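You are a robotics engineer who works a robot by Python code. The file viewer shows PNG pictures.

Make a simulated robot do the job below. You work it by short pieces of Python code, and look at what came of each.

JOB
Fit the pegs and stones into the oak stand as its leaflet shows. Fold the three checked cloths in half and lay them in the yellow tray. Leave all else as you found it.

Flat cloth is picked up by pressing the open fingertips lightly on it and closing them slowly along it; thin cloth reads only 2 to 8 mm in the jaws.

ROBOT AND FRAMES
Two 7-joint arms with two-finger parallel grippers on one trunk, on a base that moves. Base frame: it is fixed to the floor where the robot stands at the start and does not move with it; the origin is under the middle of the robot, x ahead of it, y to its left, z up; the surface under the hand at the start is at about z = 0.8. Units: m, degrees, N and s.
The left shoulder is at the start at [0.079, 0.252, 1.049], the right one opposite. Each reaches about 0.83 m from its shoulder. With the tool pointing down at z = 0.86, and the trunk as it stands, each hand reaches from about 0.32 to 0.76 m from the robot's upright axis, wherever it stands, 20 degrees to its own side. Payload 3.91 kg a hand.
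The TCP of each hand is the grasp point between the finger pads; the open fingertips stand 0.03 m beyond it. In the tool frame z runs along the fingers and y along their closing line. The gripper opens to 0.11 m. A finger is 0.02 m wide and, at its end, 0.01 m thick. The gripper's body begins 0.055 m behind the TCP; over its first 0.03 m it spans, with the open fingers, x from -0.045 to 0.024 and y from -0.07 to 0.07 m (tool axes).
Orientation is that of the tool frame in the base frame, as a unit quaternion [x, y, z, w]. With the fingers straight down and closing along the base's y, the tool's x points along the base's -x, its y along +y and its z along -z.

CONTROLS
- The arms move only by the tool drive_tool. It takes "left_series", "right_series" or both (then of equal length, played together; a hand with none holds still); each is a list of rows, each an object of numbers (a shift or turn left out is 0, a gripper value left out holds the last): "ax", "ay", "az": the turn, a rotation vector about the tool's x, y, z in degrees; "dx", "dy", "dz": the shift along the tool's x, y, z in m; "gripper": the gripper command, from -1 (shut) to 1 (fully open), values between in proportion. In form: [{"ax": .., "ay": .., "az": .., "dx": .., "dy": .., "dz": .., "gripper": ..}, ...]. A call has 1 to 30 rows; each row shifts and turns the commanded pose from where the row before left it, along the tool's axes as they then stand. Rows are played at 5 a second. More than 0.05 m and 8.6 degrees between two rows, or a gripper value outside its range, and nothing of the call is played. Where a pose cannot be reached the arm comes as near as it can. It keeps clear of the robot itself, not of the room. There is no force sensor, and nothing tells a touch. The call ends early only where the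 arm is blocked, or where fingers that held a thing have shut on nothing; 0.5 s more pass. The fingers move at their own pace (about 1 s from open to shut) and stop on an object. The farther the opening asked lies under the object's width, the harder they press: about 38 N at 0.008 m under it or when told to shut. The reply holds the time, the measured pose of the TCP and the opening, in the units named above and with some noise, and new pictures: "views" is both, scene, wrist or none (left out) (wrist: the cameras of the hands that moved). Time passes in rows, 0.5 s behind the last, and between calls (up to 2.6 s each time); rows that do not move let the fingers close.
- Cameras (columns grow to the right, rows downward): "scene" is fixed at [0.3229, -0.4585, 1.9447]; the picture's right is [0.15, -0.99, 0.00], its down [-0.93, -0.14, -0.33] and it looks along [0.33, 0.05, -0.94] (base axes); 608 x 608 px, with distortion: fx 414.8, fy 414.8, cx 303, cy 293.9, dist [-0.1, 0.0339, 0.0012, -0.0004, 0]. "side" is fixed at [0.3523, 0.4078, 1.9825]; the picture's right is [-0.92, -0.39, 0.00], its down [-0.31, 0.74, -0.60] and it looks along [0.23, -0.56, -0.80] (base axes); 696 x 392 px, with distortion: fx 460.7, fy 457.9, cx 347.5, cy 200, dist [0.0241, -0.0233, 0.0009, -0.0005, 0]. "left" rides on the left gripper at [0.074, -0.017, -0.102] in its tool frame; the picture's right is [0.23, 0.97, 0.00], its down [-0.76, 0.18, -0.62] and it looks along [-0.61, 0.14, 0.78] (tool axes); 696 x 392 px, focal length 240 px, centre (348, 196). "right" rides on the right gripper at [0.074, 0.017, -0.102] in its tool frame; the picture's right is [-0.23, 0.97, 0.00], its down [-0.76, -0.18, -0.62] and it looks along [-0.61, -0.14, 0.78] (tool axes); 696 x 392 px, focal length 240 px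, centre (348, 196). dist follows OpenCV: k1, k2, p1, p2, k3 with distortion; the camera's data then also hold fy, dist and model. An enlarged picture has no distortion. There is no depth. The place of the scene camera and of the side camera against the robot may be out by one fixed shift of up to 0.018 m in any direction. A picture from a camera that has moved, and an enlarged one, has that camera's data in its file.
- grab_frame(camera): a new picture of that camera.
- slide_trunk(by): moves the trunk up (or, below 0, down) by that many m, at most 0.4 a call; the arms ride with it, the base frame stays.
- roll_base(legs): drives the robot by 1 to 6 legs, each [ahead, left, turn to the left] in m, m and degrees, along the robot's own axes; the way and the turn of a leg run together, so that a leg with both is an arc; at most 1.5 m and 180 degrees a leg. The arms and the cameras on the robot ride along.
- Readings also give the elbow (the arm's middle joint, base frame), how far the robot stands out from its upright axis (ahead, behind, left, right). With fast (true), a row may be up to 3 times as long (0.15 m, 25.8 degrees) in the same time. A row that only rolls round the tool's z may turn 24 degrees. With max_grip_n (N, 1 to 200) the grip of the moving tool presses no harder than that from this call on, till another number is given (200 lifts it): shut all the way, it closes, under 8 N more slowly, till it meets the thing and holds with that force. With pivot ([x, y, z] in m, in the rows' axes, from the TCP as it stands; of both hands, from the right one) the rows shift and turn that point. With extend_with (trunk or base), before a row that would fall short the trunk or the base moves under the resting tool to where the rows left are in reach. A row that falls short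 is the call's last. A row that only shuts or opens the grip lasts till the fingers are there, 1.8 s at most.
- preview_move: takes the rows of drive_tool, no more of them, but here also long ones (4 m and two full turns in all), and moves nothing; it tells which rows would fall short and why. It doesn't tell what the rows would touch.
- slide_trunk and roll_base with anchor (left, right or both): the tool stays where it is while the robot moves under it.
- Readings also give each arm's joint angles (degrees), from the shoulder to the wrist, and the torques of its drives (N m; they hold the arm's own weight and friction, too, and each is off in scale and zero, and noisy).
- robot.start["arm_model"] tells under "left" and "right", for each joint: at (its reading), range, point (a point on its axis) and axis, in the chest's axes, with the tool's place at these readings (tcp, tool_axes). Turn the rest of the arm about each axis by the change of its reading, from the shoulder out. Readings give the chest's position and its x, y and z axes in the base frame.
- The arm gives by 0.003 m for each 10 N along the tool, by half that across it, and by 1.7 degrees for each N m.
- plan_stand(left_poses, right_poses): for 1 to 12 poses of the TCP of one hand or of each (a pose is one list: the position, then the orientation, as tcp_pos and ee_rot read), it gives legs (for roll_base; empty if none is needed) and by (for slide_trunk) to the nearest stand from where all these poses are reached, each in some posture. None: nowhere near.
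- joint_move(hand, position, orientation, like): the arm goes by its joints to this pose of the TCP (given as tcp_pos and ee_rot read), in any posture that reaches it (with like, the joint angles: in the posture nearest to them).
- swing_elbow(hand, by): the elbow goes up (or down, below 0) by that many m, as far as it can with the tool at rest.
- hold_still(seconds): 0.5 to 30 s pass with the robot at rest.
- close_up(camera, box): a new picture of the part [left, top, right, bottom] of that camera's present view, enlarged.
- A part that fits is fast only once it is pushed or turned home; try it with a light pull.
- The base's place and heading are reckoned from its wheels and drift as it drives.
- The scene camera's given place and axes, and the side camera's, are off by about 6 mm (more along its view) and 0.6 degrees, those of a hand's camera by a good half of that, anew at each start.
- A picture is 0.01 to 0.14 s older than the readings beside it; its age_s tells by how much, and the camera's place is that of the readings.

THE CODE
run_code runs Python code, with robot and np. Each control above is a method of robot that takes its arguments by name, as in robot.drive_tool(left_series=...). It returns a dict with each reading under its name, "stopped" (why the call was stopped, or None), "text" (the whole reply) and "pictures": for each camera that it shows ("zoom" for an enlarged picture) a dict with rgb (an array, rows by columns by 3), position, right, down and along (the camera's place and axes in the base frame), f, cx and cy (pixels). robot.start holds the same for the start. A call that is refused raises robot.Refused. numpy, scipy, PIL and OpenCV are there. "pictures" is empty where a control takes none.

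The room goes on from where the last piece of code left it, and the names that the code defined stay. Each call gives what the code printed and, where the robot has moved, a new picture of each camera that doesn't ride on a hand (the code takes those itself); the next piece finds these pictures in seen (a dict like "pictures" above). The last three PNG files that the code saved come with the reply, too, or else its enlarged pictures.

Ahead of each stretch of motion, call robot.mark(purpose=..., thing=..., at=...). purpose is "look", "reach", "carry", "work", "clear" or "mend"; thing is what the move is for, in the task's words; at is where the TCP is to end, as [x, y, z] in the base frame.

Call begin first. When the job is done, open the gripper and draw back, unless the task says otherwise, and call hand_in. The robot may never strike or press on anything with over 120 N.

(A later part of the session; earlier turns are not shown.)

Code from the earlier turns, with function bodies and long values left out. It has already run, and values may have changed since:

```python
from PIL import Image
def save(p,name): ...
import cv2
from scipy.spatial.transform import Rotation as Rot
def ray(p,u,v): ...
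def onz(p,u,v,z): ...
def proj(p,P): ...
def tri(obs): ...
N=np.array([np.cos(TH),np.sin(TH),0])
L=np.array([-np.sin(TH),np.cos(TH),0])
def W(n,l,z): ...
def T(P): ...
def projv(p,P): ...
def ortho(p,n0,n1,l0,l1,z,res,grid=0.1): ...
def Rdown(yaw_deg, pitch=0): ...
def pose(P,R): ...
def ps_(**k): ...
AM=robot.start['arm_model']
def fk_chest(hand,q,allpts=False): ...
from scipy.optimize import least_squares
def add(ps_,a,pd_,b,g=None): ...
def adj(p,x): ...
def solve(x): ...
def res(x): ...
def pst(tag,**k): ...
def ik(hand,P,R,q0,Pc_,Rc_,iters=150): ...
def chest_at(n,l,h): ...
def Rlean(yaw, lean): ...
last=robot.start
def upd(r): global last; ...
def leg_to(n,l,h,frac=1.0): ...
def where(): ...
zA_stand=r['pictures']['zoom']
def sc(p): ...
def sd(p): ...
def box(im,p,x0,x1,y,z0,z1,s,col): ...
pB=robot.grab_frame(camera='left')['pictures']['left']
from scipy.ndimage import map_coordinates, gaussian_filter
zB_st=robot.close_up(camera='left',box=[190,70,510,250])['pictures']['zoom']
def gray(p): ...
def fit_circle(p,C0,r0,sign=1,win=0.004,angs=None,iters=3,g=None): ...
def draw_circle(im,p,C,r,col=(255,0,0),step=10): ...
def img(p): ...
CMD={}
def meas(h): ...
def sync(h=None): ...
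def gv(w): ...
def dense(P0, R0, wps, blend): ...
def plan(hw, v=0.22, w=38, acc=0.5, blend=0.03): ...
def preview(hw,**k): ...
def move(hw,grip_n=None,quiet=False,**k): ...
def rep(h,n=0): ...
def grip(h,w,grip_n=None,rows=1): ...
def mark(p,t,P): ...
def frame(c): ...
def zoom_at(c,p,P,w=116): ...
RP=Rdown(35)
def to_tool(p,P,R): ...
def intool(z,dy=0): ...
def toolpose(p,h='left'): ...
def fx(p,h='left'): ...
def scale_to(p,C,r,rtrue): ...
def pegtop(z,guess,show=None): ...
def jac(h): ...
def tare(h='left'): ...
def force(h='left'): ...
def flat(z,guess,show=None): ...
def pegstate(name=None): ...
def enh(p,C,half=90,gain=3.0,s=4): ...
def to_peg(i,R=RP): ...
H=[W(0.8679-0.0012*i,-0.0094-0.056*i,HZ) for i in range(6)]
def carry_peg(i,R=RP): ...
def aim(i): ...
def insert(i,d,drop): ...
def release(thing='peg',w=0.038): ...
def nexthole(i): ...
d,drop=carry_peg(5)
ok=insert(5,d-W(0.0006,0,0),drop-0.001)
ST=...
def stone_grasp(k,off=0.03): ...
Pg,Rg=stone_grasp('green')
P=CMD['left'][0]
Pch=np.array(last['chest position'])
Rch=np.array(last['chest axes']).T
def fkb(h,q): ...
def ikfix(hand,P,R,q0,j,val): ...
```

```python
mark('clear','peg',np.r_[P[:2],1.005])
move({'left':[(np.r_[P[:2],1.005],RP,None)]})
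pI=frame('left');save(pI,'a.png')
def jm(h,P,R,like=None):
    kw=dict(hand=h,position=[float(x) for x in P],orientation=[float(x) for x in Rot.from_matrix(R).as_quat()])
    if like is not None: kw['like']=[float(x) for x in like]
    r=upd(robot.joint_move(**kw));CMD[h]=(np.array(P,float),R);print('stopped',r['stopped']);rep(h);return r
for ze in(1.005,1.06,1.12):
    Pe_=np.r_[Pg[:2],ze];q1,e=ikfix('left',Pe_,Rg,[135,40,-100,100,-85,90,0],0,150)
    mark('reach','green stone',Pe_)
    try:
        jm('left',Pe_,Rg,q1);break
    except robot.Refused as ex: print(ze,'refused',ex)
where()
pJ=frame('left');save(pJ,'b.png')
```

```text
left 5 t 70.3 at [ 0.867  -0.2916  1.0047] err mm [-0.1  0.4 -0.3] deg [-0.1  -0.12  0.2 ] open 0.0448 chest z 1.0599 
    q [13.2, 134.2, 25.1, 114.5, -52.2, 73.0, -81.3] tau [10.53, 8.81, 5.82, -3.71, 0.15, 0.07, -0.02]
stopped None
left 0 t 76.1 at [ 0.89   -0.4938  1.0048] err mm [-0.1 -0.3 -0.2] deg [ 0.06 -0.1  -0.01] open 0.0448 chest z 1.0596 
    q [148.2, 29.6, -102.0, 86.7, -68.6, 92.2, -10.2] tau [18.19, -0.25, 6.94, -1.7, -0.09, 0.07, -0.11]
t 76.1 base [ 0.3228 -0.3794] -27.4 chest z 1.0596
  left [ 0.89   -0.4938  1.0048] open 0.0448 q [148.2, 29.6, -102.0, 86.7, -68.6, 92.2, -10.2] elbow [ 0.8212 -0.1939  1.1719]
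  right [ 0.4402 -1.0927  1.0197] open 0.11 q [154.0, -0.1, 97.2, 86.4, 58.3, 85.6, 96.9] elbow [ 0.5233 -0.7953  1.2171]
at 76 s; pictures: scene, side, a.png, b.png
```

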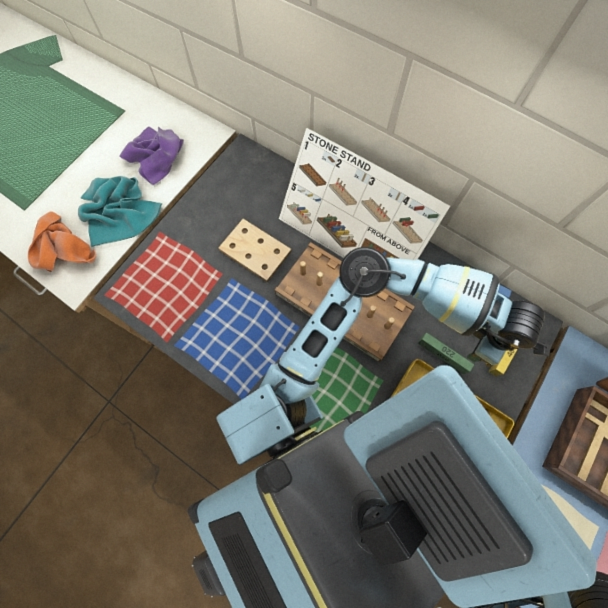

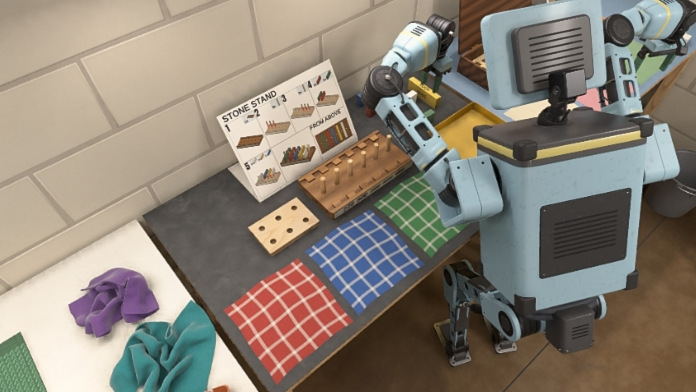

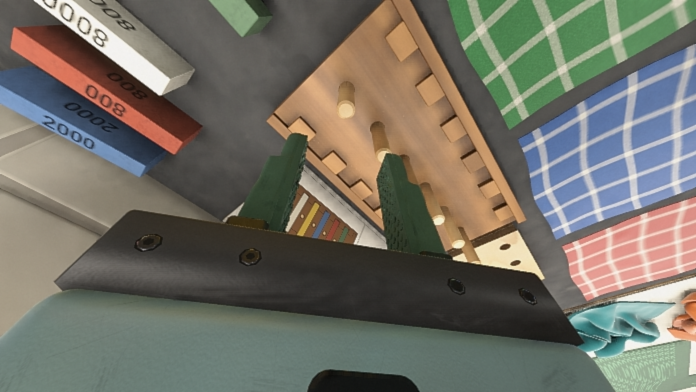

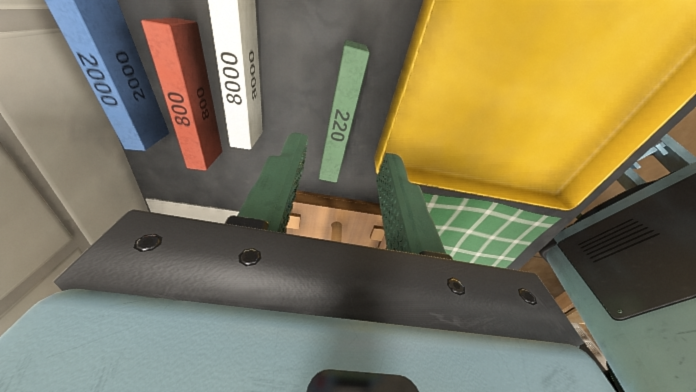

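```python
def colgrad(p,Pp):
    u,v=projv(p,Pp);a=gaussian_filter(np.asarray(p['rgb']).astype(float),(1,1,0))
    I=np.stack([map_coordinates(a[:,:,c],[v,u],order=1,mode='nearest') for c in range(3)],-1)
    G=np.linalg.norm(np.gradient(gaussian_filter(I,(0,2,0)),axis=1),axis=2)
    H_,W_=a.shape[:2];ins=((u>2)&(u<W_-3)&(v>2)&(v<H_-3)).all(1)
    return G,ins
def axes(th): t=np.radians(th);return L*np.cos(t)-N*np.sin(t),N*np.cos(t)+L*np.sin(t)
def fit_rect(p,C,th,ln=0.15,wd=0.023,win=0.005,fix=False,sides=(0,1,2,3),frac=(-0.93,0.93)):
    C=np.array(C,float)
    for it in range(4):
        a,b=axes(th);E=[];S=[]
        for s_ in sides:
            nrm=[b,-b,a,-a][s_];h=wd/2 if s_<2 else ln/2
            tt=np.linspace(*frac,40)*ln/2 if s_<2 else np.linspace(-0.7,0.7,12)*wd/2
            B=C+nrm*h+tt[:,None]*(a if s_<2 else b);rs=np.arange(-win,win,0.00005)
            G,ins=colgrad(p,B[:,None,:]+rs[None,:,None]*nrm)
            e=(B+rs[G.argmax(1)][:,None]*nrm)[ins];E+=list(e);S+=[s_]*len(e)
        E=np.array(E);S=np.array(S)
        def f(x):
            a,b=axes(x[2]);d=E-np.r_[x[:2],C[2]]
            r=np.where(S==0,d@b-x[4]/2,np.where(S==1,-d@b-x[4]/2,np.where(S==2,d@a-x[3]/2,-d@a-x[3]/2)))/0.0002
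            w_=1e4 if fix else 30
            return np.r_[r,(x[3]-ln)*w_,(x[4]-wd)*w_]
        s=least_squares(f,[C[0],C[1],th,ln,wd],loss='cauchy',x_scale=[.001,.001,1,.001,.001])
        C[:2]=s.x[:2];th=s.x[2]
        if not fix: ln,wd=s.x[3:]
        win=max(win*0.5,0.0008)
    return C,th,ln,wd,float(np.median(np.abs(f(s.x)))*0.2)
def draw_rect(im,p,C,th,ln,wd,col=(255,0,0)):
    a,b=axes(th);c=[proj(p,C+a*i*ln/2+b*j*wd/2) for i,j in[(1,1),(1,-1),(-1,-1),(-1,1)]]
    for i in range(4): cv2.line(im,tuple(np.round(c[i]).astype(int)),tuple(np.round(c[i-1]).astype(int)),col,1)
zJ=robot.close_up(camera='left',box=[40,0,420,214])['pictures']['zoom'];im=img(zJ);imb=img(zB_st)
for k in('green','red','white','blue'):
    C,th=ST[k];o=fit_rect(fx(zJ),C,th,win=0.007);draw_rect(im,fx(zJ),*o[:4]);print(k,'J',T(o[0]),np.round(o[1:],4))
    if k!='blue':
        o2=fit_rect(fx(zB_st),C,th);draw_rect(imb,fx(zB_st),*o2[:4]);print(k,'B',T(o2[0]),np.round(o2[1:],4))
        P_,e=tri([(fx(zJ),*proj(fx(zJ),o[0])),(fx(zB_st),*proj(fx(zB_st),o2[0]))]);print('   tri',T(P_),e)
Image.fromarray(np.vstack([im,imb])).save('a.png')
Image.fromarray(ortho(fx(pJ),0.45,1.25,-0.65,-0.25,0.80,0.001,0.05)).save('b.png')
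```

```text
green J [ 0.8911 -0.4603  0.847 ] [-2.8412  0.1497  0.0236  0.0777]
green B [ 0.8916 -0.4634  0.847 ] [-2.7061  0.1495  0.0235  0.0968]
   tri [ 0.8907 -0.4625  0.8513] [0.0007, 0.0007]
red J [ 1.0594 -0.4477  0.847 ] [1.7779 0.15   0.0236 0.1283]
red B [ 1.0606 -0.4505  0.847 ] [2.0755 0.1501 0.0238 0.0994]
   tri [ 1.0561 -0.45    0.8519] [0.0002, 0.0002]
white J [ 1.0019 -0.488   0.847 ] [0.8228 0.15   0.0238 0.125 ]
white B [ 1.0028 -0.4908  0.847 ] [1.0407 0.1504 0.0242 0.0666]
   tri [ 0.9997 -0.4896  0.8517] [0.0004, 0.0004]
blue J [ 1.1294 -0.4622  0.847 ] [5.1447 0.15   0.0239 0.1227]
at 76 s; pictures: a.png, b.png
```

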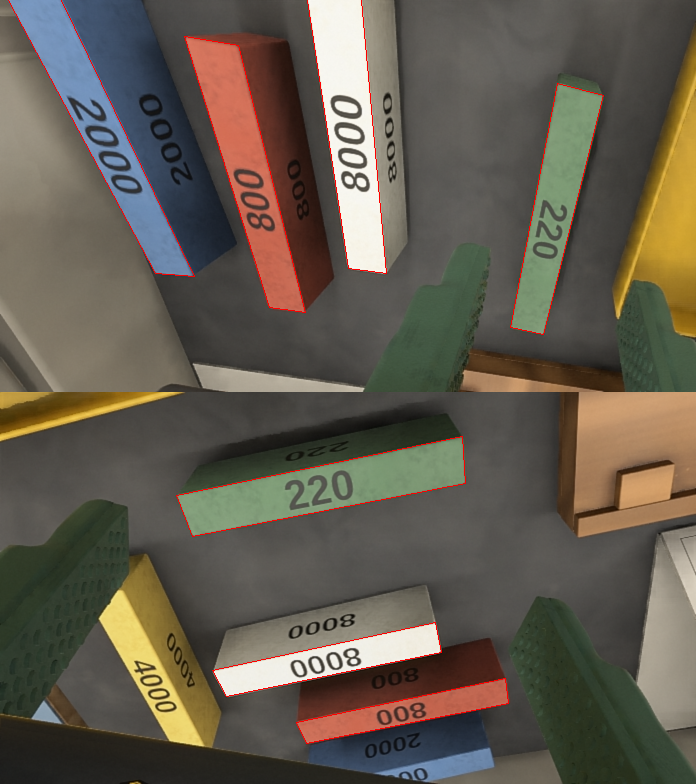

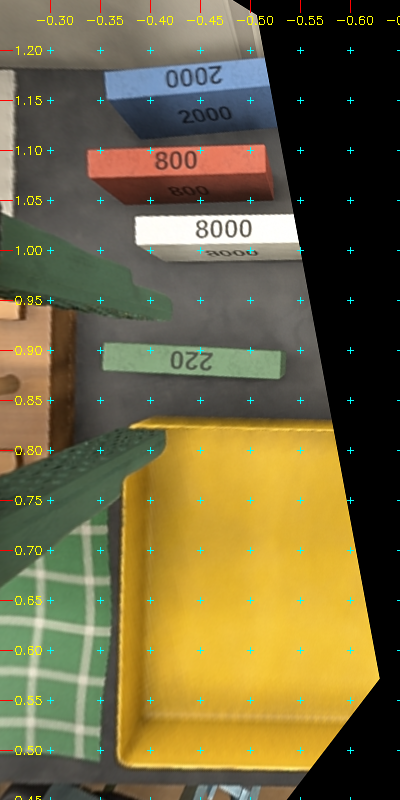

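```python
SZ=0.851
for k in('green','red','white','blue'):
    C,th=ST[k];o=fit_rect(fx(zJ),C,th,win=0.007);o0=np.array(fx(zJ)['position']);Cn=o0+(o[0]-o0)*(o0[2]-SZ)/(o0[2]-0.847);ST[k]=(Cn,o[1]);print(k,T(Cn),o[1])
ST['yellow']=(W(0.992,-0.606,SZ),-92.9)
Pg,Rg=stone_grasp('green')
mark('reach','green stone',Pg)
move({'left':[(Pg+[0,0,0.06],Rg,None),(Pg,Rg,None,0.12)]})
pK=frame('left');save(pK,'a.png')
zK=robot.close_up(camera='left',box=[200,60,500,229])['pictures']['zoom'];im=img(zK)
o=fit_rect(fx(zK),*ST['green'],0.1475,0.0232,win=0.003,sides=(0,1,3),frac=(-0.95,-0.1));draw_rect(im,fx(zK),*o[:4]);print(T(o[0]),o[1:]);Image.fromarray(im).save('b.png')
```

```text
green [ 0.8913 -0.4619  0.851 ] -2.841151330227783
red [ 1.0569 -0.4495  0.851 ] 1.7778728714398992
white [ 1.0003 -0.4892  0.851 ] 0.8227917712218132
blue [ 1.1258 -0.4639  0.851 ] 5.144686804645618
left 7 t 78.0 at [ 0.8892 -0.4926  0.849 ] err mm [-0.5 -0.7  0. ] deg [ 0.06 -0.1   0.14] open 0.0448 chest z 1.0593 
    q [135.1, 30.9, -108.7, 93.1, -80.2, 77.3, -6.2] tau [18.53, 0.34, 7.76, -0.46, -0.12, -0.04, -0.09]
[ 0.8913 -0.4637  0.851 ] (np.float64(-2.7646458303300085), np.float64(0.1475000003189693), np.float64(0.022587321876753934), 0.04897250536232273)
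at 78 s; pictures: scene, side, a.png, b.png
```

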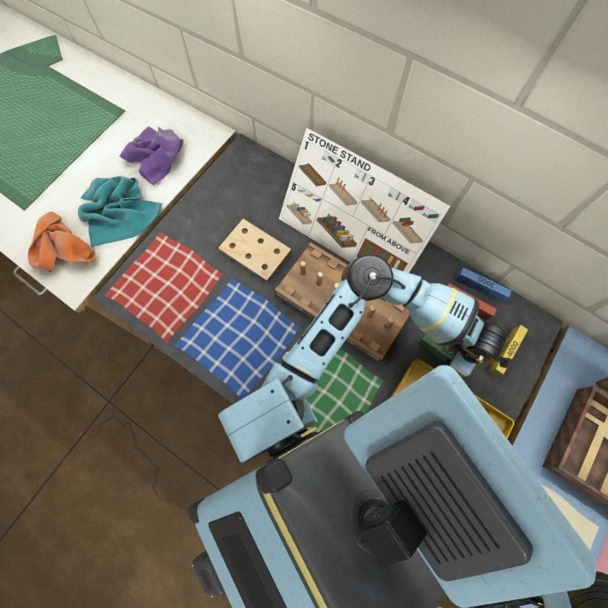

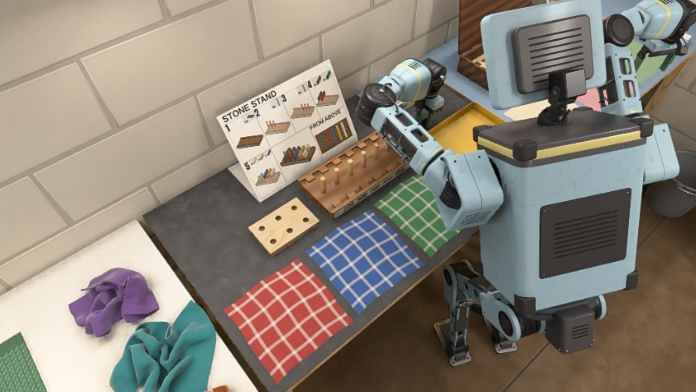

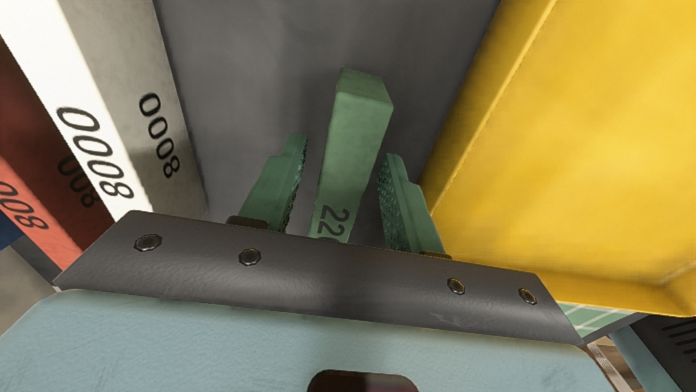

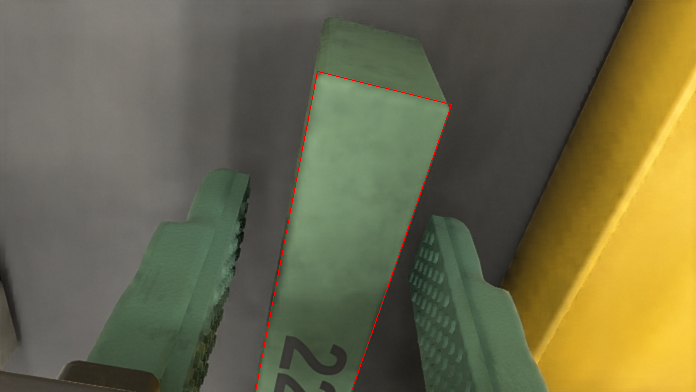

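```python
grip('left',0.0)
def inhand(show='b.png',C0=None):
    pK=frame('left');P,R=toolpose(pK)
    zK=robot.close_up(camera='left',box=[200,60,500,229])['pictures']['zoom']
    # fit in a frame where the tool is upright
    Ru=Rdown(0);q=fx(zK);M=Ru@R.T;q=dict(q)
    q['position']=M@(np.array(q['position'])-P)
    for k in('right','down','along'): q[k]=M@np.array(q[k])
    im=img(zK);C0=W(0.029,0,0.001) if C0 is None else C0
    o=fit_rect(q,C0,-90,0.1475,0.0228,win=0.003,sides=(0,1,3),frac=(-0.95,-0.1));draw_rect(im,q,*o[:4])
    if show: Image.fromarray(im).save(show)
    print('in hand: centre',(T(o[0])*1000).round(1),'angle',round(o[1]+90,2),'width',round(o[3],4),'fit',round(o[4],3));return o,zK
o,zK2=inhand()
print([T(h) for h in H])
RS=Rdown(-0.7)
def carry_stone(k,i,zc=0.975,via=None):
    P,R=CMD['left'];Cs=(H[i]+H[i+1])/2;Ph=np.r_[(Cs+RS[:,0]*0.029)[:2],0.962]
    mark('carry',k+' stone',Ph)
    wps=[(np.r_[P[:2],0.925],R,None,0.15)]+(via or [])+[(np.r_[(0.55*P+0.45*Ph)[:2],zc+0.01],Rot.from_matrix(R).as_matrix()@Rot.from_rotvec(0.6*Rot.from_matrix(R.T@RS).as_rotvec()).as_matrix(),None),(Ph,RS,None)]
    return wps
wps=carry_stone('green',0)
wps=[(np.r_[Pg[:2],0.975],Rg,None,0.18),(wps[-1][0]+[0,0,0.004],RS,None)]
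preview({'left':wps},blend=0.05)
move({'left':wps},blend=0.05);print('elbow',T(last['left_elbow']))
pL=frame('left');save(pL,'a.png');o,zK3=inhand('c.png')
```

```text
left 0 t 78.5 at [ 0.8898 -0.492   0.8487] err mm [ 0.  -0.1 -0.3] deg [ 0.06 -0.1   0.14] open 0.0238 chest z 1.0593 
    q [135.1, 31.0, -108.7, 93.0, -80.3, 77.4, -6.3] tau [18.38, -0.07, 7.94, -0.58, 0.1, -0.19, -0.08]
in hand: centre [28.6 -0.5  1. ] angle 0.01 width 0.0229 fit 0.057
[array([ 0.8679, -0.0094,  0.8286]), array([ 0.8681, -0.0648,  0.8292]), array([ 0.8682, -0.1216,  0.8297]), array([ 0.8679, -0.179 ,  0.8298]), array([ 0.867 , -0.2357,  0.8295]), array([ 0.866 , -0.2923,  0.8293])]
17 rows: every row is in reach
left 17 t 82.4 at [ 0.8393 -0.0366  0.9659] err mm [ 0.3  0.2 -0.1] deg [0.05 0.22 0.15] open 0.0238 chest z 1.0613 
    q [136.7, 105.6, -80.9, 118.9, -82.0, 111.5, -138.9] tau [3.13, -3.76, 8.06, 0.19, -0.15, -0.12, -0.06]
elbow [0.6069 0.13   1.041 ]
in hand: centre [28.9 -0.3  1. ] angle 0.26 width 0.0235 fit 0.099
at 82 s; pictures: scene, side, b.png, a.png, c.png
```

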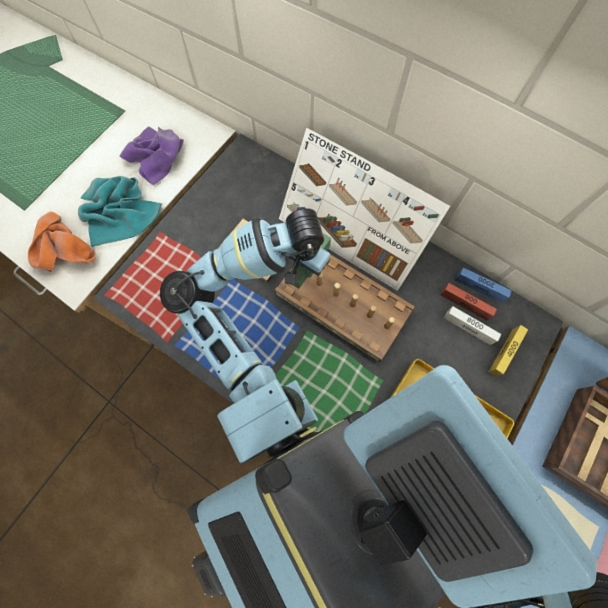

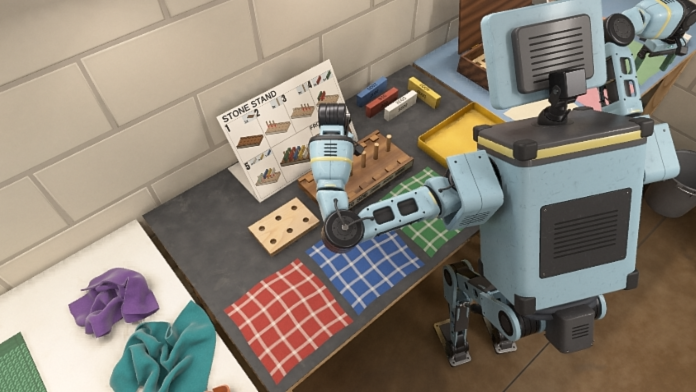

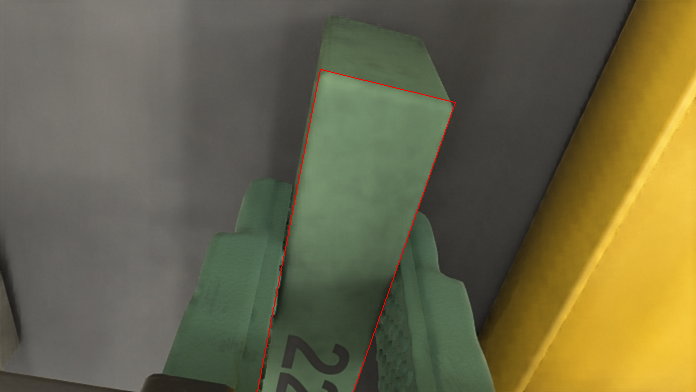

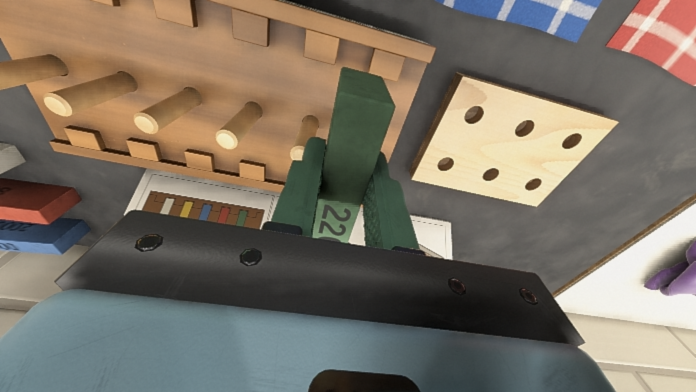

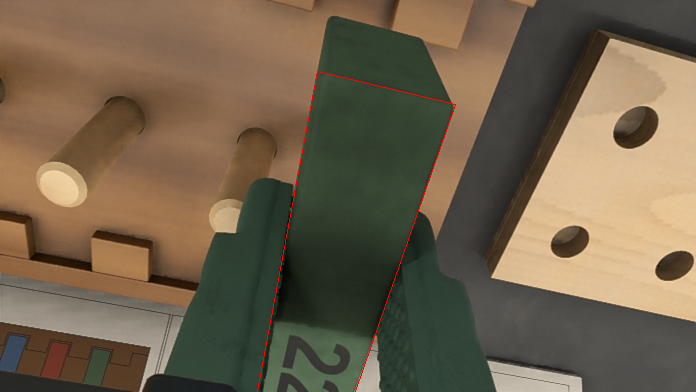

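```python
zL=robot.close_up(camera='left',box=[120,0,450,186])['pictures']['zoom']
zL2=robot.close_up(camera='left',box=[220,0,440,124])['pictures']['zoom']
o1=ortho(fx(zL),0.765,0.975,-0.21,0.04,0.835,0.00025,0.02);Image.fromarray(o1).save('a.png')
for i in(2,3):
    C,r_,e=fit_circle(fx(zL),np.r_[H[i][:2],0.897],0.006,sign=0,win=0.003);print(i,T(C),r_,e,T(scale_to(fx(zL),C,r_,0.006)))
```

```text
2 [ 0.8656 -0.1221  0.897 ] 0.006067514263193009 0.10069741238483229 [ 0.8645 -0.1213  0.8988]
3 [ 0.8649 -0.1773  0.897 ] 0.005929938687673151 0.06037192929244903 [ 0.866  -0.1788  0.8951]
at 82 s; pictures: a.png
```

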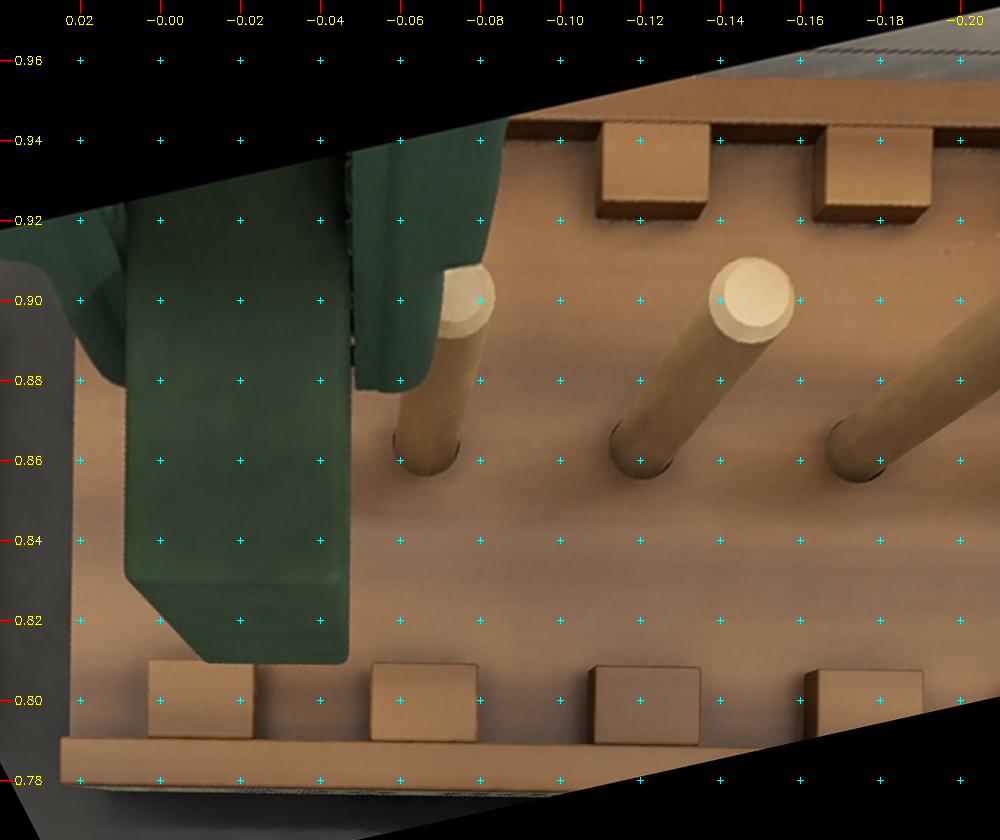

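```python
BZ=0.8343
def stand_fit(z,i,blocks,C0,th0=-0.85,show='a.png',bz=None):
    # C0: guess of the middle of slot i; blocks: (index, -1 near / +1 far)
    p=fx(z);im=img(z);pts=[];mod=[]
    for j,s_ in blocks:
        a,b=axes(th0);m=np.array([(i+0.5-j)*0.056,s_*0.068]);C=np.r_[(C0+a*m[0]+b*m[1])[:2],bz or BZ]
        o=fit_rect(p,C,th0,0.0264,0.020,win=0.003,frac=(-0.8,0.8));draw_rect(im,p,*o[:4]);print('  block',j,s_,T(o[0]),np.round(o[1:],4))
        if abs(o[2]-0.0264)<0.001 and abs(o[3]-0.02)<0.001: pts.append(o[0][:2]);mod.append(m)
    pts=np.array(pts);mod=np.array(mod);cam=np.array(p['position'])
    def f(x):
        a,b=axes(x[2]);Q=x[:2]+mod[:,:1]*a[:2]+mod[:,1:]*b[:2]
        return np.r_[((cam[:2]+(pts-cam[:2])*x[3])-Q).ravel()/0.0002,(x[3]-1)/0.005,(x[2]-th0)/0.5]
    s=least_squares(f,[C0[0],C0[1],th0,1],x_scale=[.001,.001,1,.01])
    zz=cam[2]-(cam[2]-(bz or BZ))*s.x[3]
    if show: Image.fromarray(im).save(show)
    C=np.r_[s.x[:2],zz];print('slot',T(C),'angle',round(s.x[2],2),'res mm',np.abs(f(s.x)[:-2]).max().round(1)*0.2);return C,s.x[2]
Cs,ths=stand_fit(zL,0,[(1,-1),(2,-1),(2,1),(3,1)],W(0.8678,-0.0394,0))
def yaw_of(R): return np.degrees(np.arctan2(-R[:,0]@L,-R[:,0]@N))
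def stone_shift(p,o,Cs,ths):
    P,R=toolpose(p);Ru=Rdown(0);Cst=P+R@Ru.T@o[0];yaw=yaw_of(R)+(o[1]+90)*0.5
    dy=ths-yaw;Pc_,Rc_=CMD['left'];Rz=Rot.from_euler('z',dy,degrees=True).as_matrix()
    d=Cs-(P+Rz@(Cst-P));d[2]=0;print('shift',(T(d)*1000).round(1),'turn',round(dy,2));return Pc_+d,Rz@Rc_
oG=(W(0.0287,-0.0004,0.001),-89.9)
Pn,Rn=stone_shift(pL,oG,Cs,ths)
mark('carry','green stone',np.r_[Pn[:2],0.876])
move({'left':[(Pn-[0,0,0.015],Rn,None,0.1),(np.r_[Pn[:2],0.893],Rn,None,0.1)]},blend=0.01);print('elbow',T(last['left_elbow']))
pM=frame('left');save(pM,'b.png')
zM=robot.close_up(camera='left',box=[220,0,480,146])['pictures']['zoom'];save(zM,'c.png')
```

```text
block 1 -1 [ 0.7996 -0.0659  0.8343] [-0.7291  0.0263  0.0187  0.0503]
  block 2 -1 [ 0.7983 -0.1218  0.8343] [-0.8446  0.0259  0.0196  0.0476]
  block 2 1 [ 0.9348 -0.1241  0.8343] [-1.297   0.0267  0.0192  0.1419]
  block 3 1 [ 0.9339 -0.18    0.8343] [-0.8448  0.0263  0.0191  0.1243]
slot [ 0.8676 -0.0387  0.8349] angle -0.9 res mm 0.16000000000000003
shift [-0.2 -0.9  0. ] turn -0.4
left 5 t 83.9 at [ 0.8382 -0.0375  0.8922] err mm [-0.6  0.1 -0.8] deg [ 0.11 -0.03 -0.03] open 0.0238 chest z 1.0595 
    q [125.3, 109.5, -85.4, 122.3, -87.1, 96.3, -141.0] tau [3.72, -0.02, 8.87, 0.77, 0.0, 0.0, -0.12]
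elbow [0.5854 0.1353 1.048 ]
at 84 s; pictures: scene, side, a.png, b.png, c.png
```

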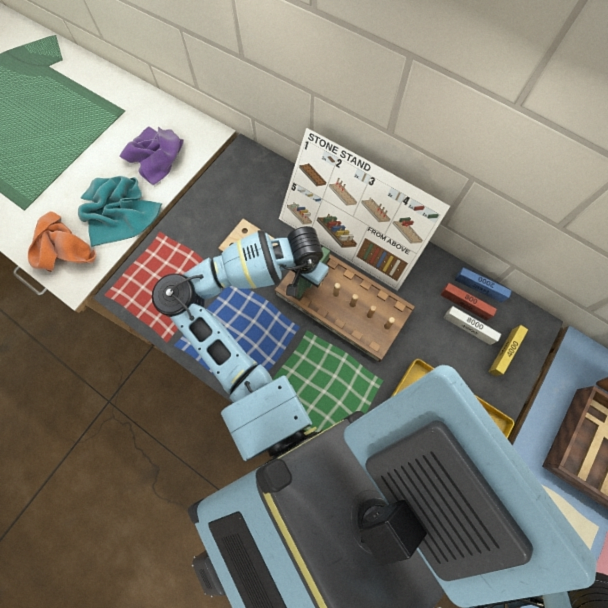

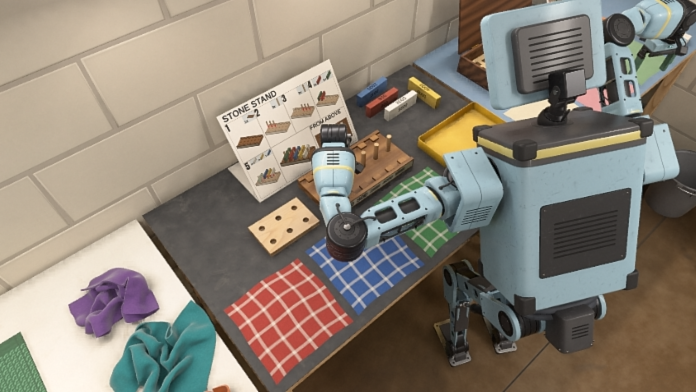

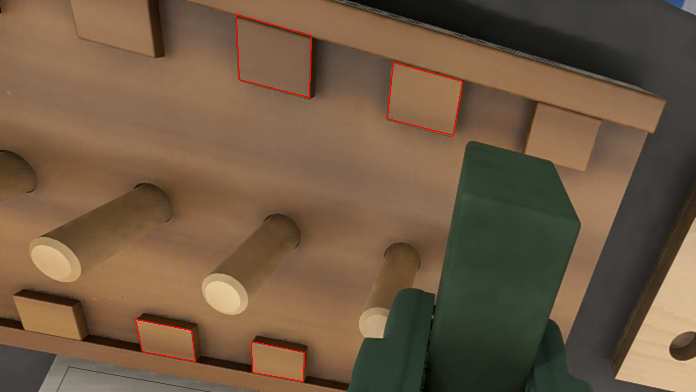

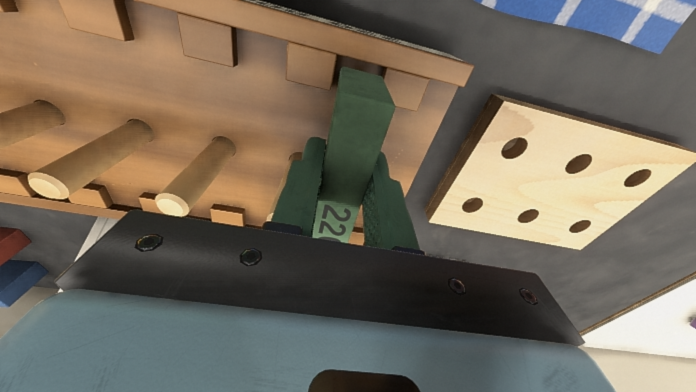

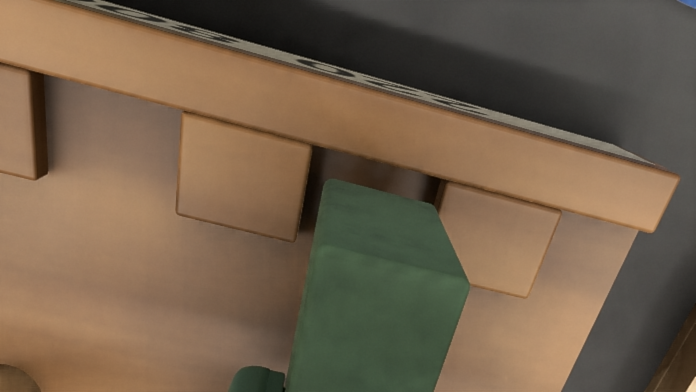

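```python
p=fx(zM)
sA,sB=onz(p,326,179,0.8432),onz(p,435,203,0.8432);bA,bB=onz(p,312,145,0.8349),onz(p,446,181,0.8349)
print(T(sA),T(sB),T(bA),T(bB));dd=T((bA+bB)/2-(sA+sB)/2);print(dd)
corr=W(np.clip(dd[0]+0.003,-0.002,0.002),np.clip(dd[1],-0.002,0.002),0);print(T(corr))
tare();P,R=CMD['left']
mark('work','green stone',np.r_[(P+corr)[:2],0.877])
move({'left':[(P+corr-[0,0,0.003],R,None,0.04),(np.r_[(P+corr)[:2],0.873],R,None,0.04)]},blend=0.002);print('force',force())
zM=robot.close_up(camera='left',box=[220,0,480,146])['pictures']['zoom'];save(zM,'c.png')
o,_=inhand('b.png')
r=robot.close_up(camera='side',box=[285,150,385,206]);save(r['pictures']['zoom'],'a.png')
```

```text
[ 0.7937 -0.0481  0.8432] [ 0.7934 -0.0253  0.8432] [ 0.7897 -0.0521  0.8349] [ 0.7903 -0.0228  0.8349]
[-0.0036 -0.0007 -0.0083]
[-0.0006 -0.0007  0.    ]
left 3 t 84.8 at [ 0.8385 -0.038   0.8786] err mm [0.4 0.3 5.6] deg [ 0.08 -0.14  0.08] open 0.0238 chest z 1.0597 
    q [123.9, 109.6, -87.0, 122.4, -88.3, 93.4, -141.0] tau [-1.27, -1.29, 3.48, 1.61, 0.44, -0.4, -0.01]
force [  0.2  -3.1 -20. ]
in hand: centre [28.9 -0.3  1. ] angle 0.25 width 0.0235 fit 0.111
at 85 s; pictures: scene, side, c.png, b.png, a.png
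```

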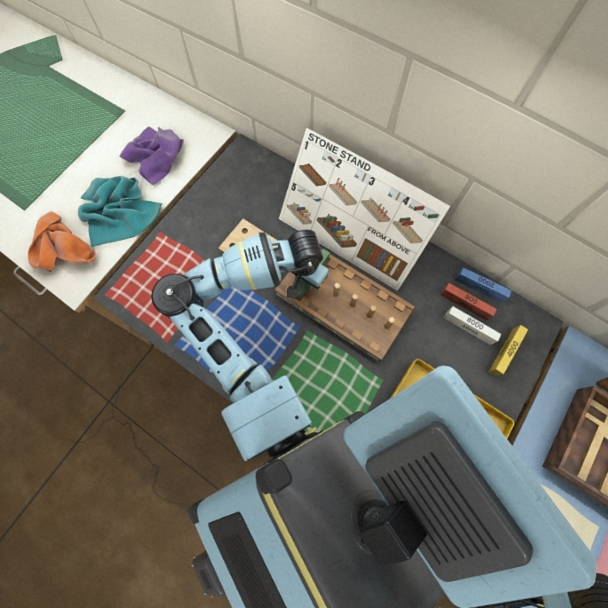

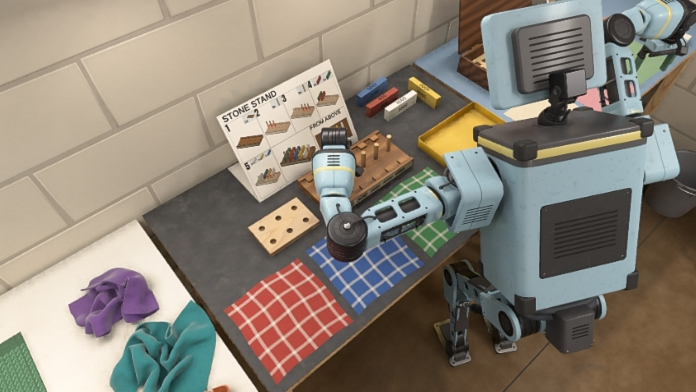

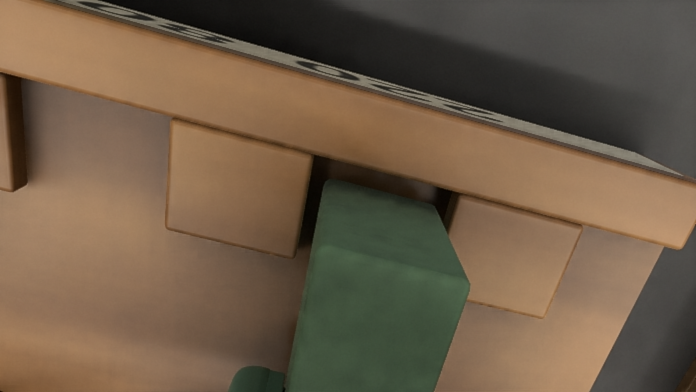

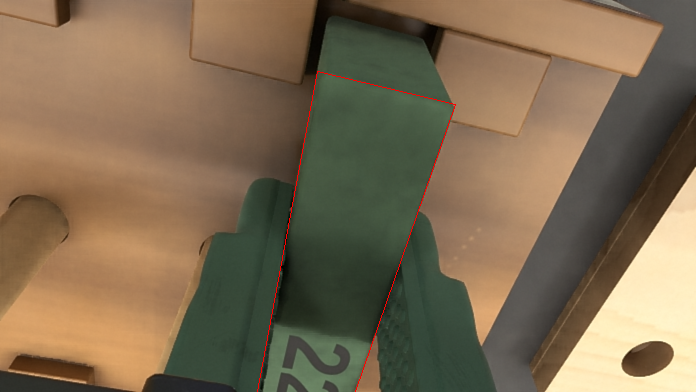

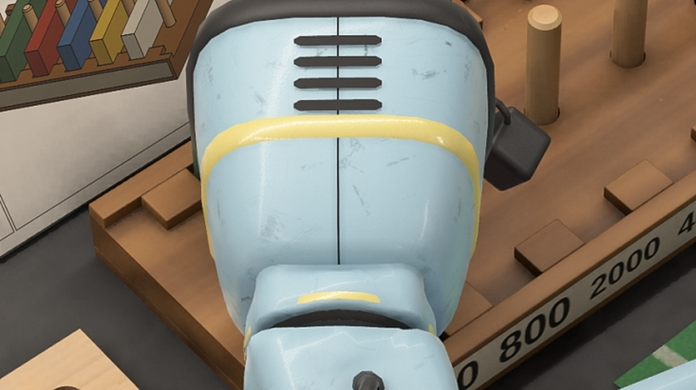

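```python
release('green stone',0.042)
def to_stone(k,zh=0.905,run=True):
    Pg,Rg=stone_grasp(k);P,R=CMD['left']
    Ph=np.r_[Pg[:2],zh]
    hw={'left':[(np.r_[P[:2],0.965],R,None,0.15),(np.r_[Pg[:2],0.96],Rg,None),(Ph,Rg,None,0.15)]}
    o=plan(hw,blend=0.035);t=robot.preview_move(left_series=o['left'][0][:30])['text'];print(t)
    if 'every row is in reach' in t and run:
        mark('reach',k+' stone',Pg);move(hw,blend=0.035);print('elbow',T(last['left_elbow']));return True
    return False
def see_stone(k):
    p=frame('left');z=robot.close_up(camera='left',box=[190,30,510,210])['pictures']['zoom'];im=img(z)
    o=fit_rect(fx(z),*ST[k],0.1475,0.0228,win=0.004,sides=(0,1,3),frac=(-0.95,0.0));draw_rect(im,fx(z),*o[:4]);print(k,T(o[0]),np.round(o[1:],4),'was',T(ST[k][0]),ST[k][1])
    Image.fromarray(np.vstack([im,img(p)])).save('a.png');return o
if to_stone('red'): o=see_stone('red')
```

```text
left 0 t 85.5 at [ 0.8374 -0.0388  0.8724] err mm [-0.8 -0.4 -0.6] deg [ 0.2  -0.16  0.08] open 0.0418 chest z 1.0595 
    q [123.5, 109.8, -87.8, 122.8, -88.8, 92.4, -140.8] tau [2.79, 0.47, 7.5, 0.49, 0.06, -0.09, -0.06]
every row is in reach
left 20 t 90.1 at [ 1.0577 -0.4797  0.9051] err mm [-0.1 -0.2  0.1] deg [-0.03 -0.16  0.04] open 0.0418 chest z 1.0542 
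    q [126.6, 19.3, -85.6, 42.0, -92.2, 95.9, -38.4] tau [22.37, 0.66, 4.95, 1.08, 0.03, -0.13, -0.13]
elbow [ 0.8369 -0.2651  1.0639]
red [ 1.0593 -0.4473  0.851 ] [2.1496 0.1475 0.0231 0.0483] was [ 1.0569 -0.4495  0.851 ] 1.7778728714398992
at 90 s; pictures: scene, side, a.png
```

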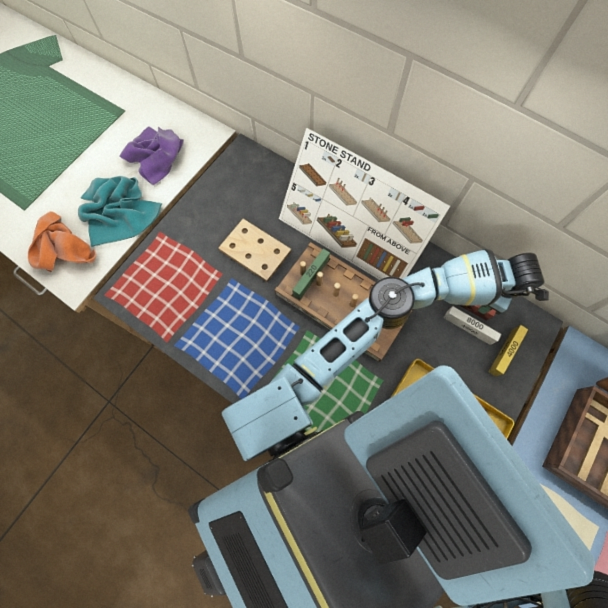

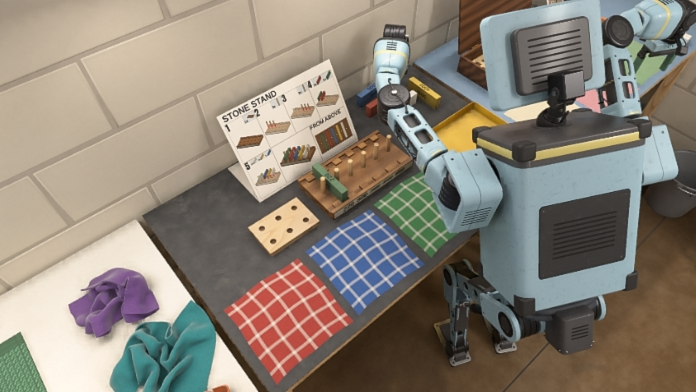

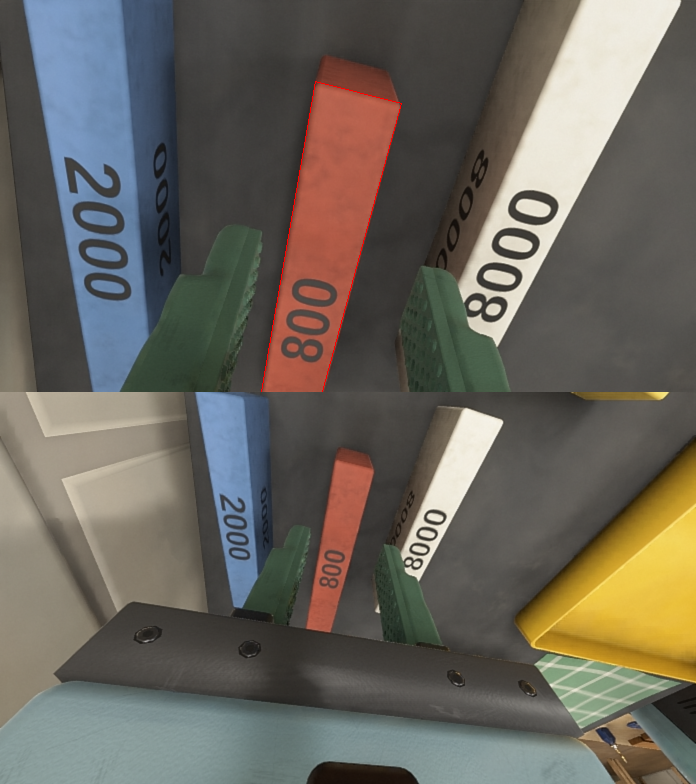

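```python
pN=frame('left');zN=robot.close_up(camera='left',box=[0,0,400,225])['pictures']['zoom']
for k in('blue','white'):
    ob=fit_rect(fx(pN),ST[k][0]+W(0.0024,0.0022,0),ST[k][1]+0.3,0.1475,0.0228,win=0.004,sides=(0,1) if k=='blue' else(0,1,3),frac=(-0.7,0.3));print(k,T(ob[0]),np.round(ob[1:],4));ST[k]=(ob[0],ob[1])
ST['red']=(o[0],o[1])
def take_stone(k):
    Pg,Rg=stone_grasp(k);mark('reach',k+' stone',Pg)
    move({'left':[(Pg+[0,0,0.04],Rg,None,0.1),(Pg,Rg,None,0.1)]},blend=0.01)
    grip('left',0.0);return inhand('b.png')[0]
oS=take_stone('red')
pO=frame('left');zO=robot.close_up(camera='left',box=[0,0,400,225])['pictures']['zoom']
Image.fromarray(np.vstack([img(zN),img(zO)])).save('c.png')
RS=Rdown(-0.9)
def bring(k,i,zh=0.962):
    P,R=CMD['left'];Cs=W(0.8676-0.0004*i,-0.0387-0.0563*i,0);Ph=np.r_[(Cs+RS[:,0]*0.029)[:2],zh]
    hw={'left':[(np.r_[P[:2],0.935],R,None,0.15),(np.r_[(0.75*P+0.25*Ph)[:2],0.975],R@Rot.from_rotvec(0.25*Rot.from_matrix(R.T@RS).as_rotvec()).as_matrix(),None),(Ph,RS,None)]}
    o=plan(hw,blend=0.035);t=robot.preview_move(left_series=o['left'][0][:30])['text'];print(t)
    if 'every row is in reach' not in t: return None
    mark('carry',k+' stone',np.r_[Ph[:2],0.878]);move(hw,blend=0.035);print('elbow',T(last['left_elbow']))
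    return Cs
if 0.022<last['left_opening']<0.026:
    Cs0=bring('red',1);pL=frame('left');save(pL,'a.png')
```

```text
blue [ 1.1049 -0.2152  0.851 ] [5.3513 0.1475 0.0208 0.2163]
white [ 1.0038 -0.4865  0.851 ] [1.2603 0.1475 0.023  0.0551]
left 4 t 91.3 at [ 1.0603 -0.4773  0.8483] err mm [-0.1 -0.  -0.7] deg [ 0.03 -0.25  0.14] open 0.0418 chest z 1.0542 
    q [121.7, 19.7, -86.4, 42.2, -93.5, 90.8, -38.1] tau [22.66, 0.62, 5.28, 1.78, 0.01, -0.13, -0.12]
left 0 t 91.8 at [ 1.0602 -0.4773  0.8483] err mm [-0.2 -0.1 -0.7] deg [ 0.03 -0.25  0.14] open 0.0238 chest z 1.0542 
    q [121.7, 19.7, -86.4, 42.2, -93.5, 90.8, -38.1] tau [22.48, 0.79, 5.63, 1.23, 0.12, -0.22, 0.0]
in hand: centre [29.5 -0.4  1. ] angle -0.08 width 0.0229 fit 0.05
every row is in reach
left 17 t 95.9 at [ 0.8381 -0.0941  0.9615] err mm [-0.1  0.4 -0.5] deg [ 0.    0.   -0.12] open 0.0238 chest z 1.0542 
    q [129.7, 99.6, -74.6, 123.4, -78.5, 108.5, -128.3] tau [6.01, -0.94, 8.15, -0.65, -0.19, -0.2, -0.08]
elbow [0.6394 0.1181 1.0479]
at 96 s; pictures: scene, side, b.png, c.png, a.png
```

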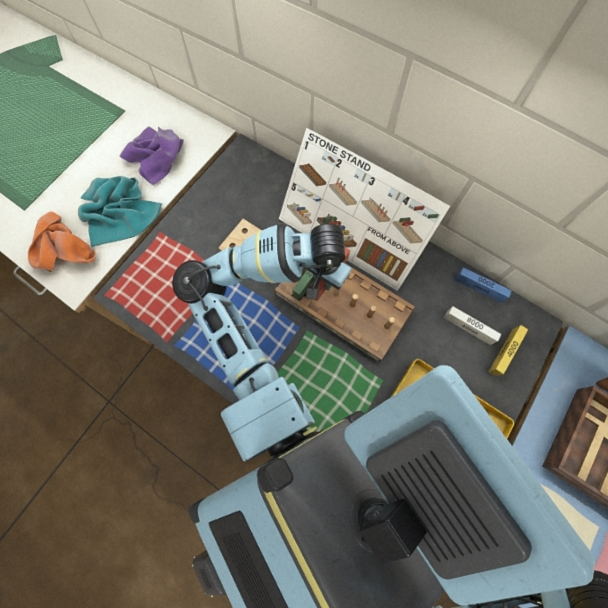

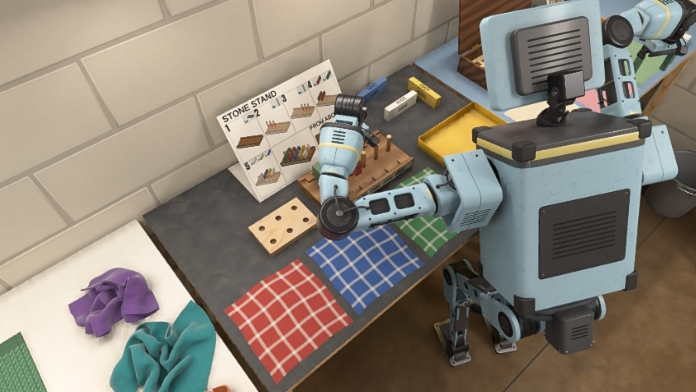

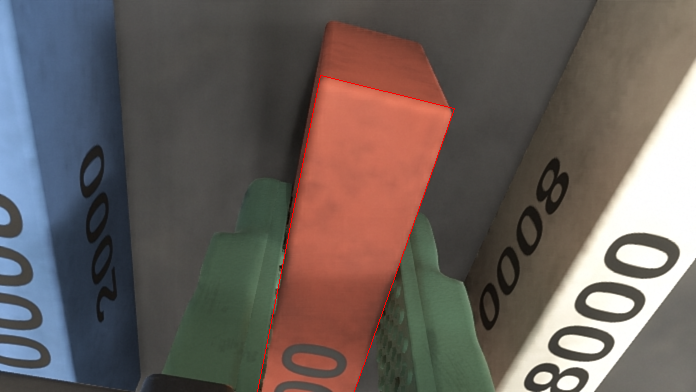

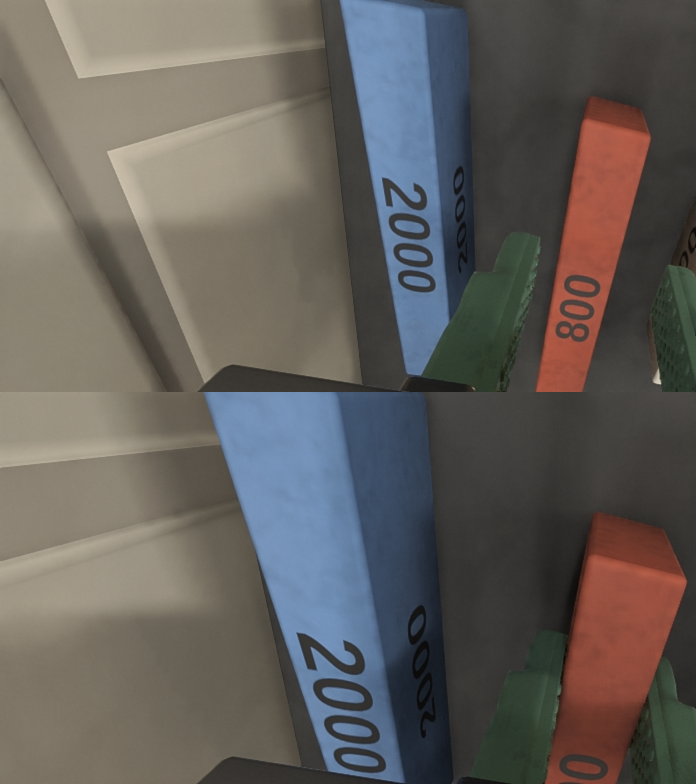

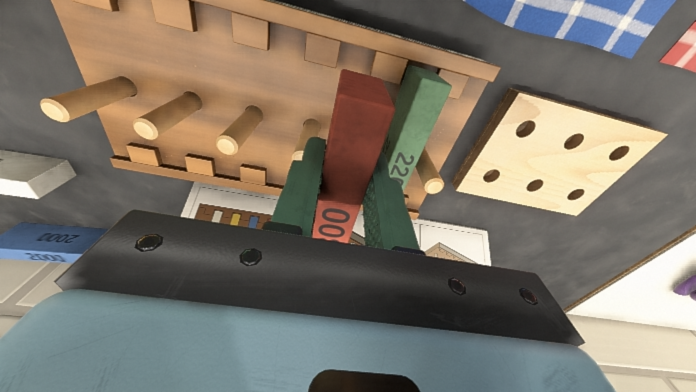

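```python
ST['blue']=(W(1.128,-0.4617,SZ),5.35)
def aim_stone(i,Cs0,oS,blocks):
    global pL
    pL=frame('left');o2,_=inhand('b.png')
    zL=robot.close_up(camera='left',box=[120,0,450,186])['pictures']['zoom']
    Cs,ths=stand_fit(zL,i,blocks,Cs0,th0=-0.9,bz=0.8349)
    o=((oS[0]+o2[0])/2,(oS[1]+o2[1])/2)
    return stone_shift(pL,o,Cs,ths)+(Cs,)
def seat(k,Pn,Rn,zc=0.875):
    tare();mark('carry',k+' stone',np.r_[Pn[:2],0.878])
    move({'left':[(Pn-[0,0,0.015],Rn,None,0.11),(np.r_[Pn[:2],0.895],Rn,None,0.11),(np.r_[Pn[:2],zc],Rn,None,0.04)]},blend=0.01);print('force',force())
    zM=robot.close_up(camera='left',box=[220,0,480,146])['pictures']['zoom'];save(zM,'c.png')
    return inhand('b.png')[0]
Pn,Rn,Cs=aim_stone(1,Cs0,oS,[(2,-1),(3,-1),(3,1),(4,1)])
```

```text
in hand: centre [29.7 -0.3  1. ] angle 0.15 width 0.0236 fit 0.101
  block 2 -1 [ 0.7991 -0.1217  0.8349] [-1.0301  0.0258  0.0196  0.0493]
  block 3 -1 [ 0.7982 -0.1775  0.8349] [-0.9406  0.026   0.0197  0.049 ]
  block 3 1 [ 0.9349 -0.1802  0.8349] [-0.9348  0.0267  0.0192  0.102 ]
  block 4 1 [ 0.934  -0.2363  0.8349] [-1.1272  0.0265  0.0194  0.1426]
slot [ 0.8675 -0.0946  0.8359] angle -0.97 res mm 0.27999999999999997
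shift [0.1 0.8 0. ] turn 0.11
at 96 s; pictures: b.png, a.png
```

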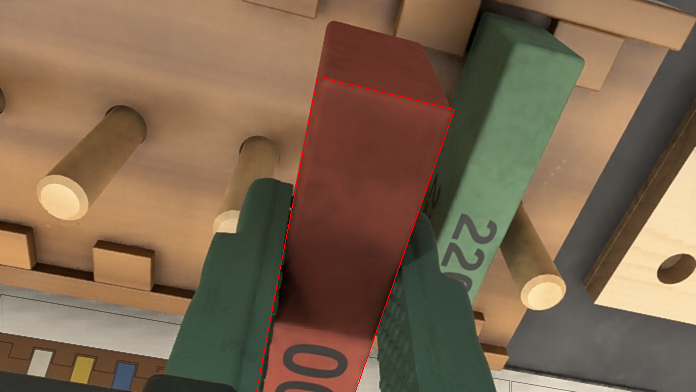

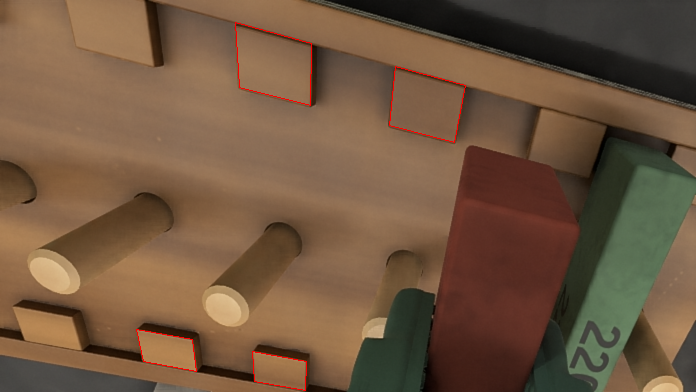

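```python
o3=seat('red',Pn+W(-0.0003,-0.0006,0),Rn)
```

```text
left 7 t 97.5 at [ 0.8378 -0.0937  0.8784] err mm [-0.2  0.7  3.4] deg [ 0.11 -0.03 -0.24] open 0.0238 chest z 1.0537 
    q [124.1, 103.1, -85.6, 126.7, -87.1, 94.2, -130.2] tau [2.74, 0.65, 5.99, 0.28, 0.21, -0.38, -0.15]
force [-1.5 -1.2 -9.3]
in hand: centre [29.7 -0.4  1. ] angle 0.01 width 0.0236 fit 0.123
at 98 s; pictures: scene, side, c.png, b.png
```

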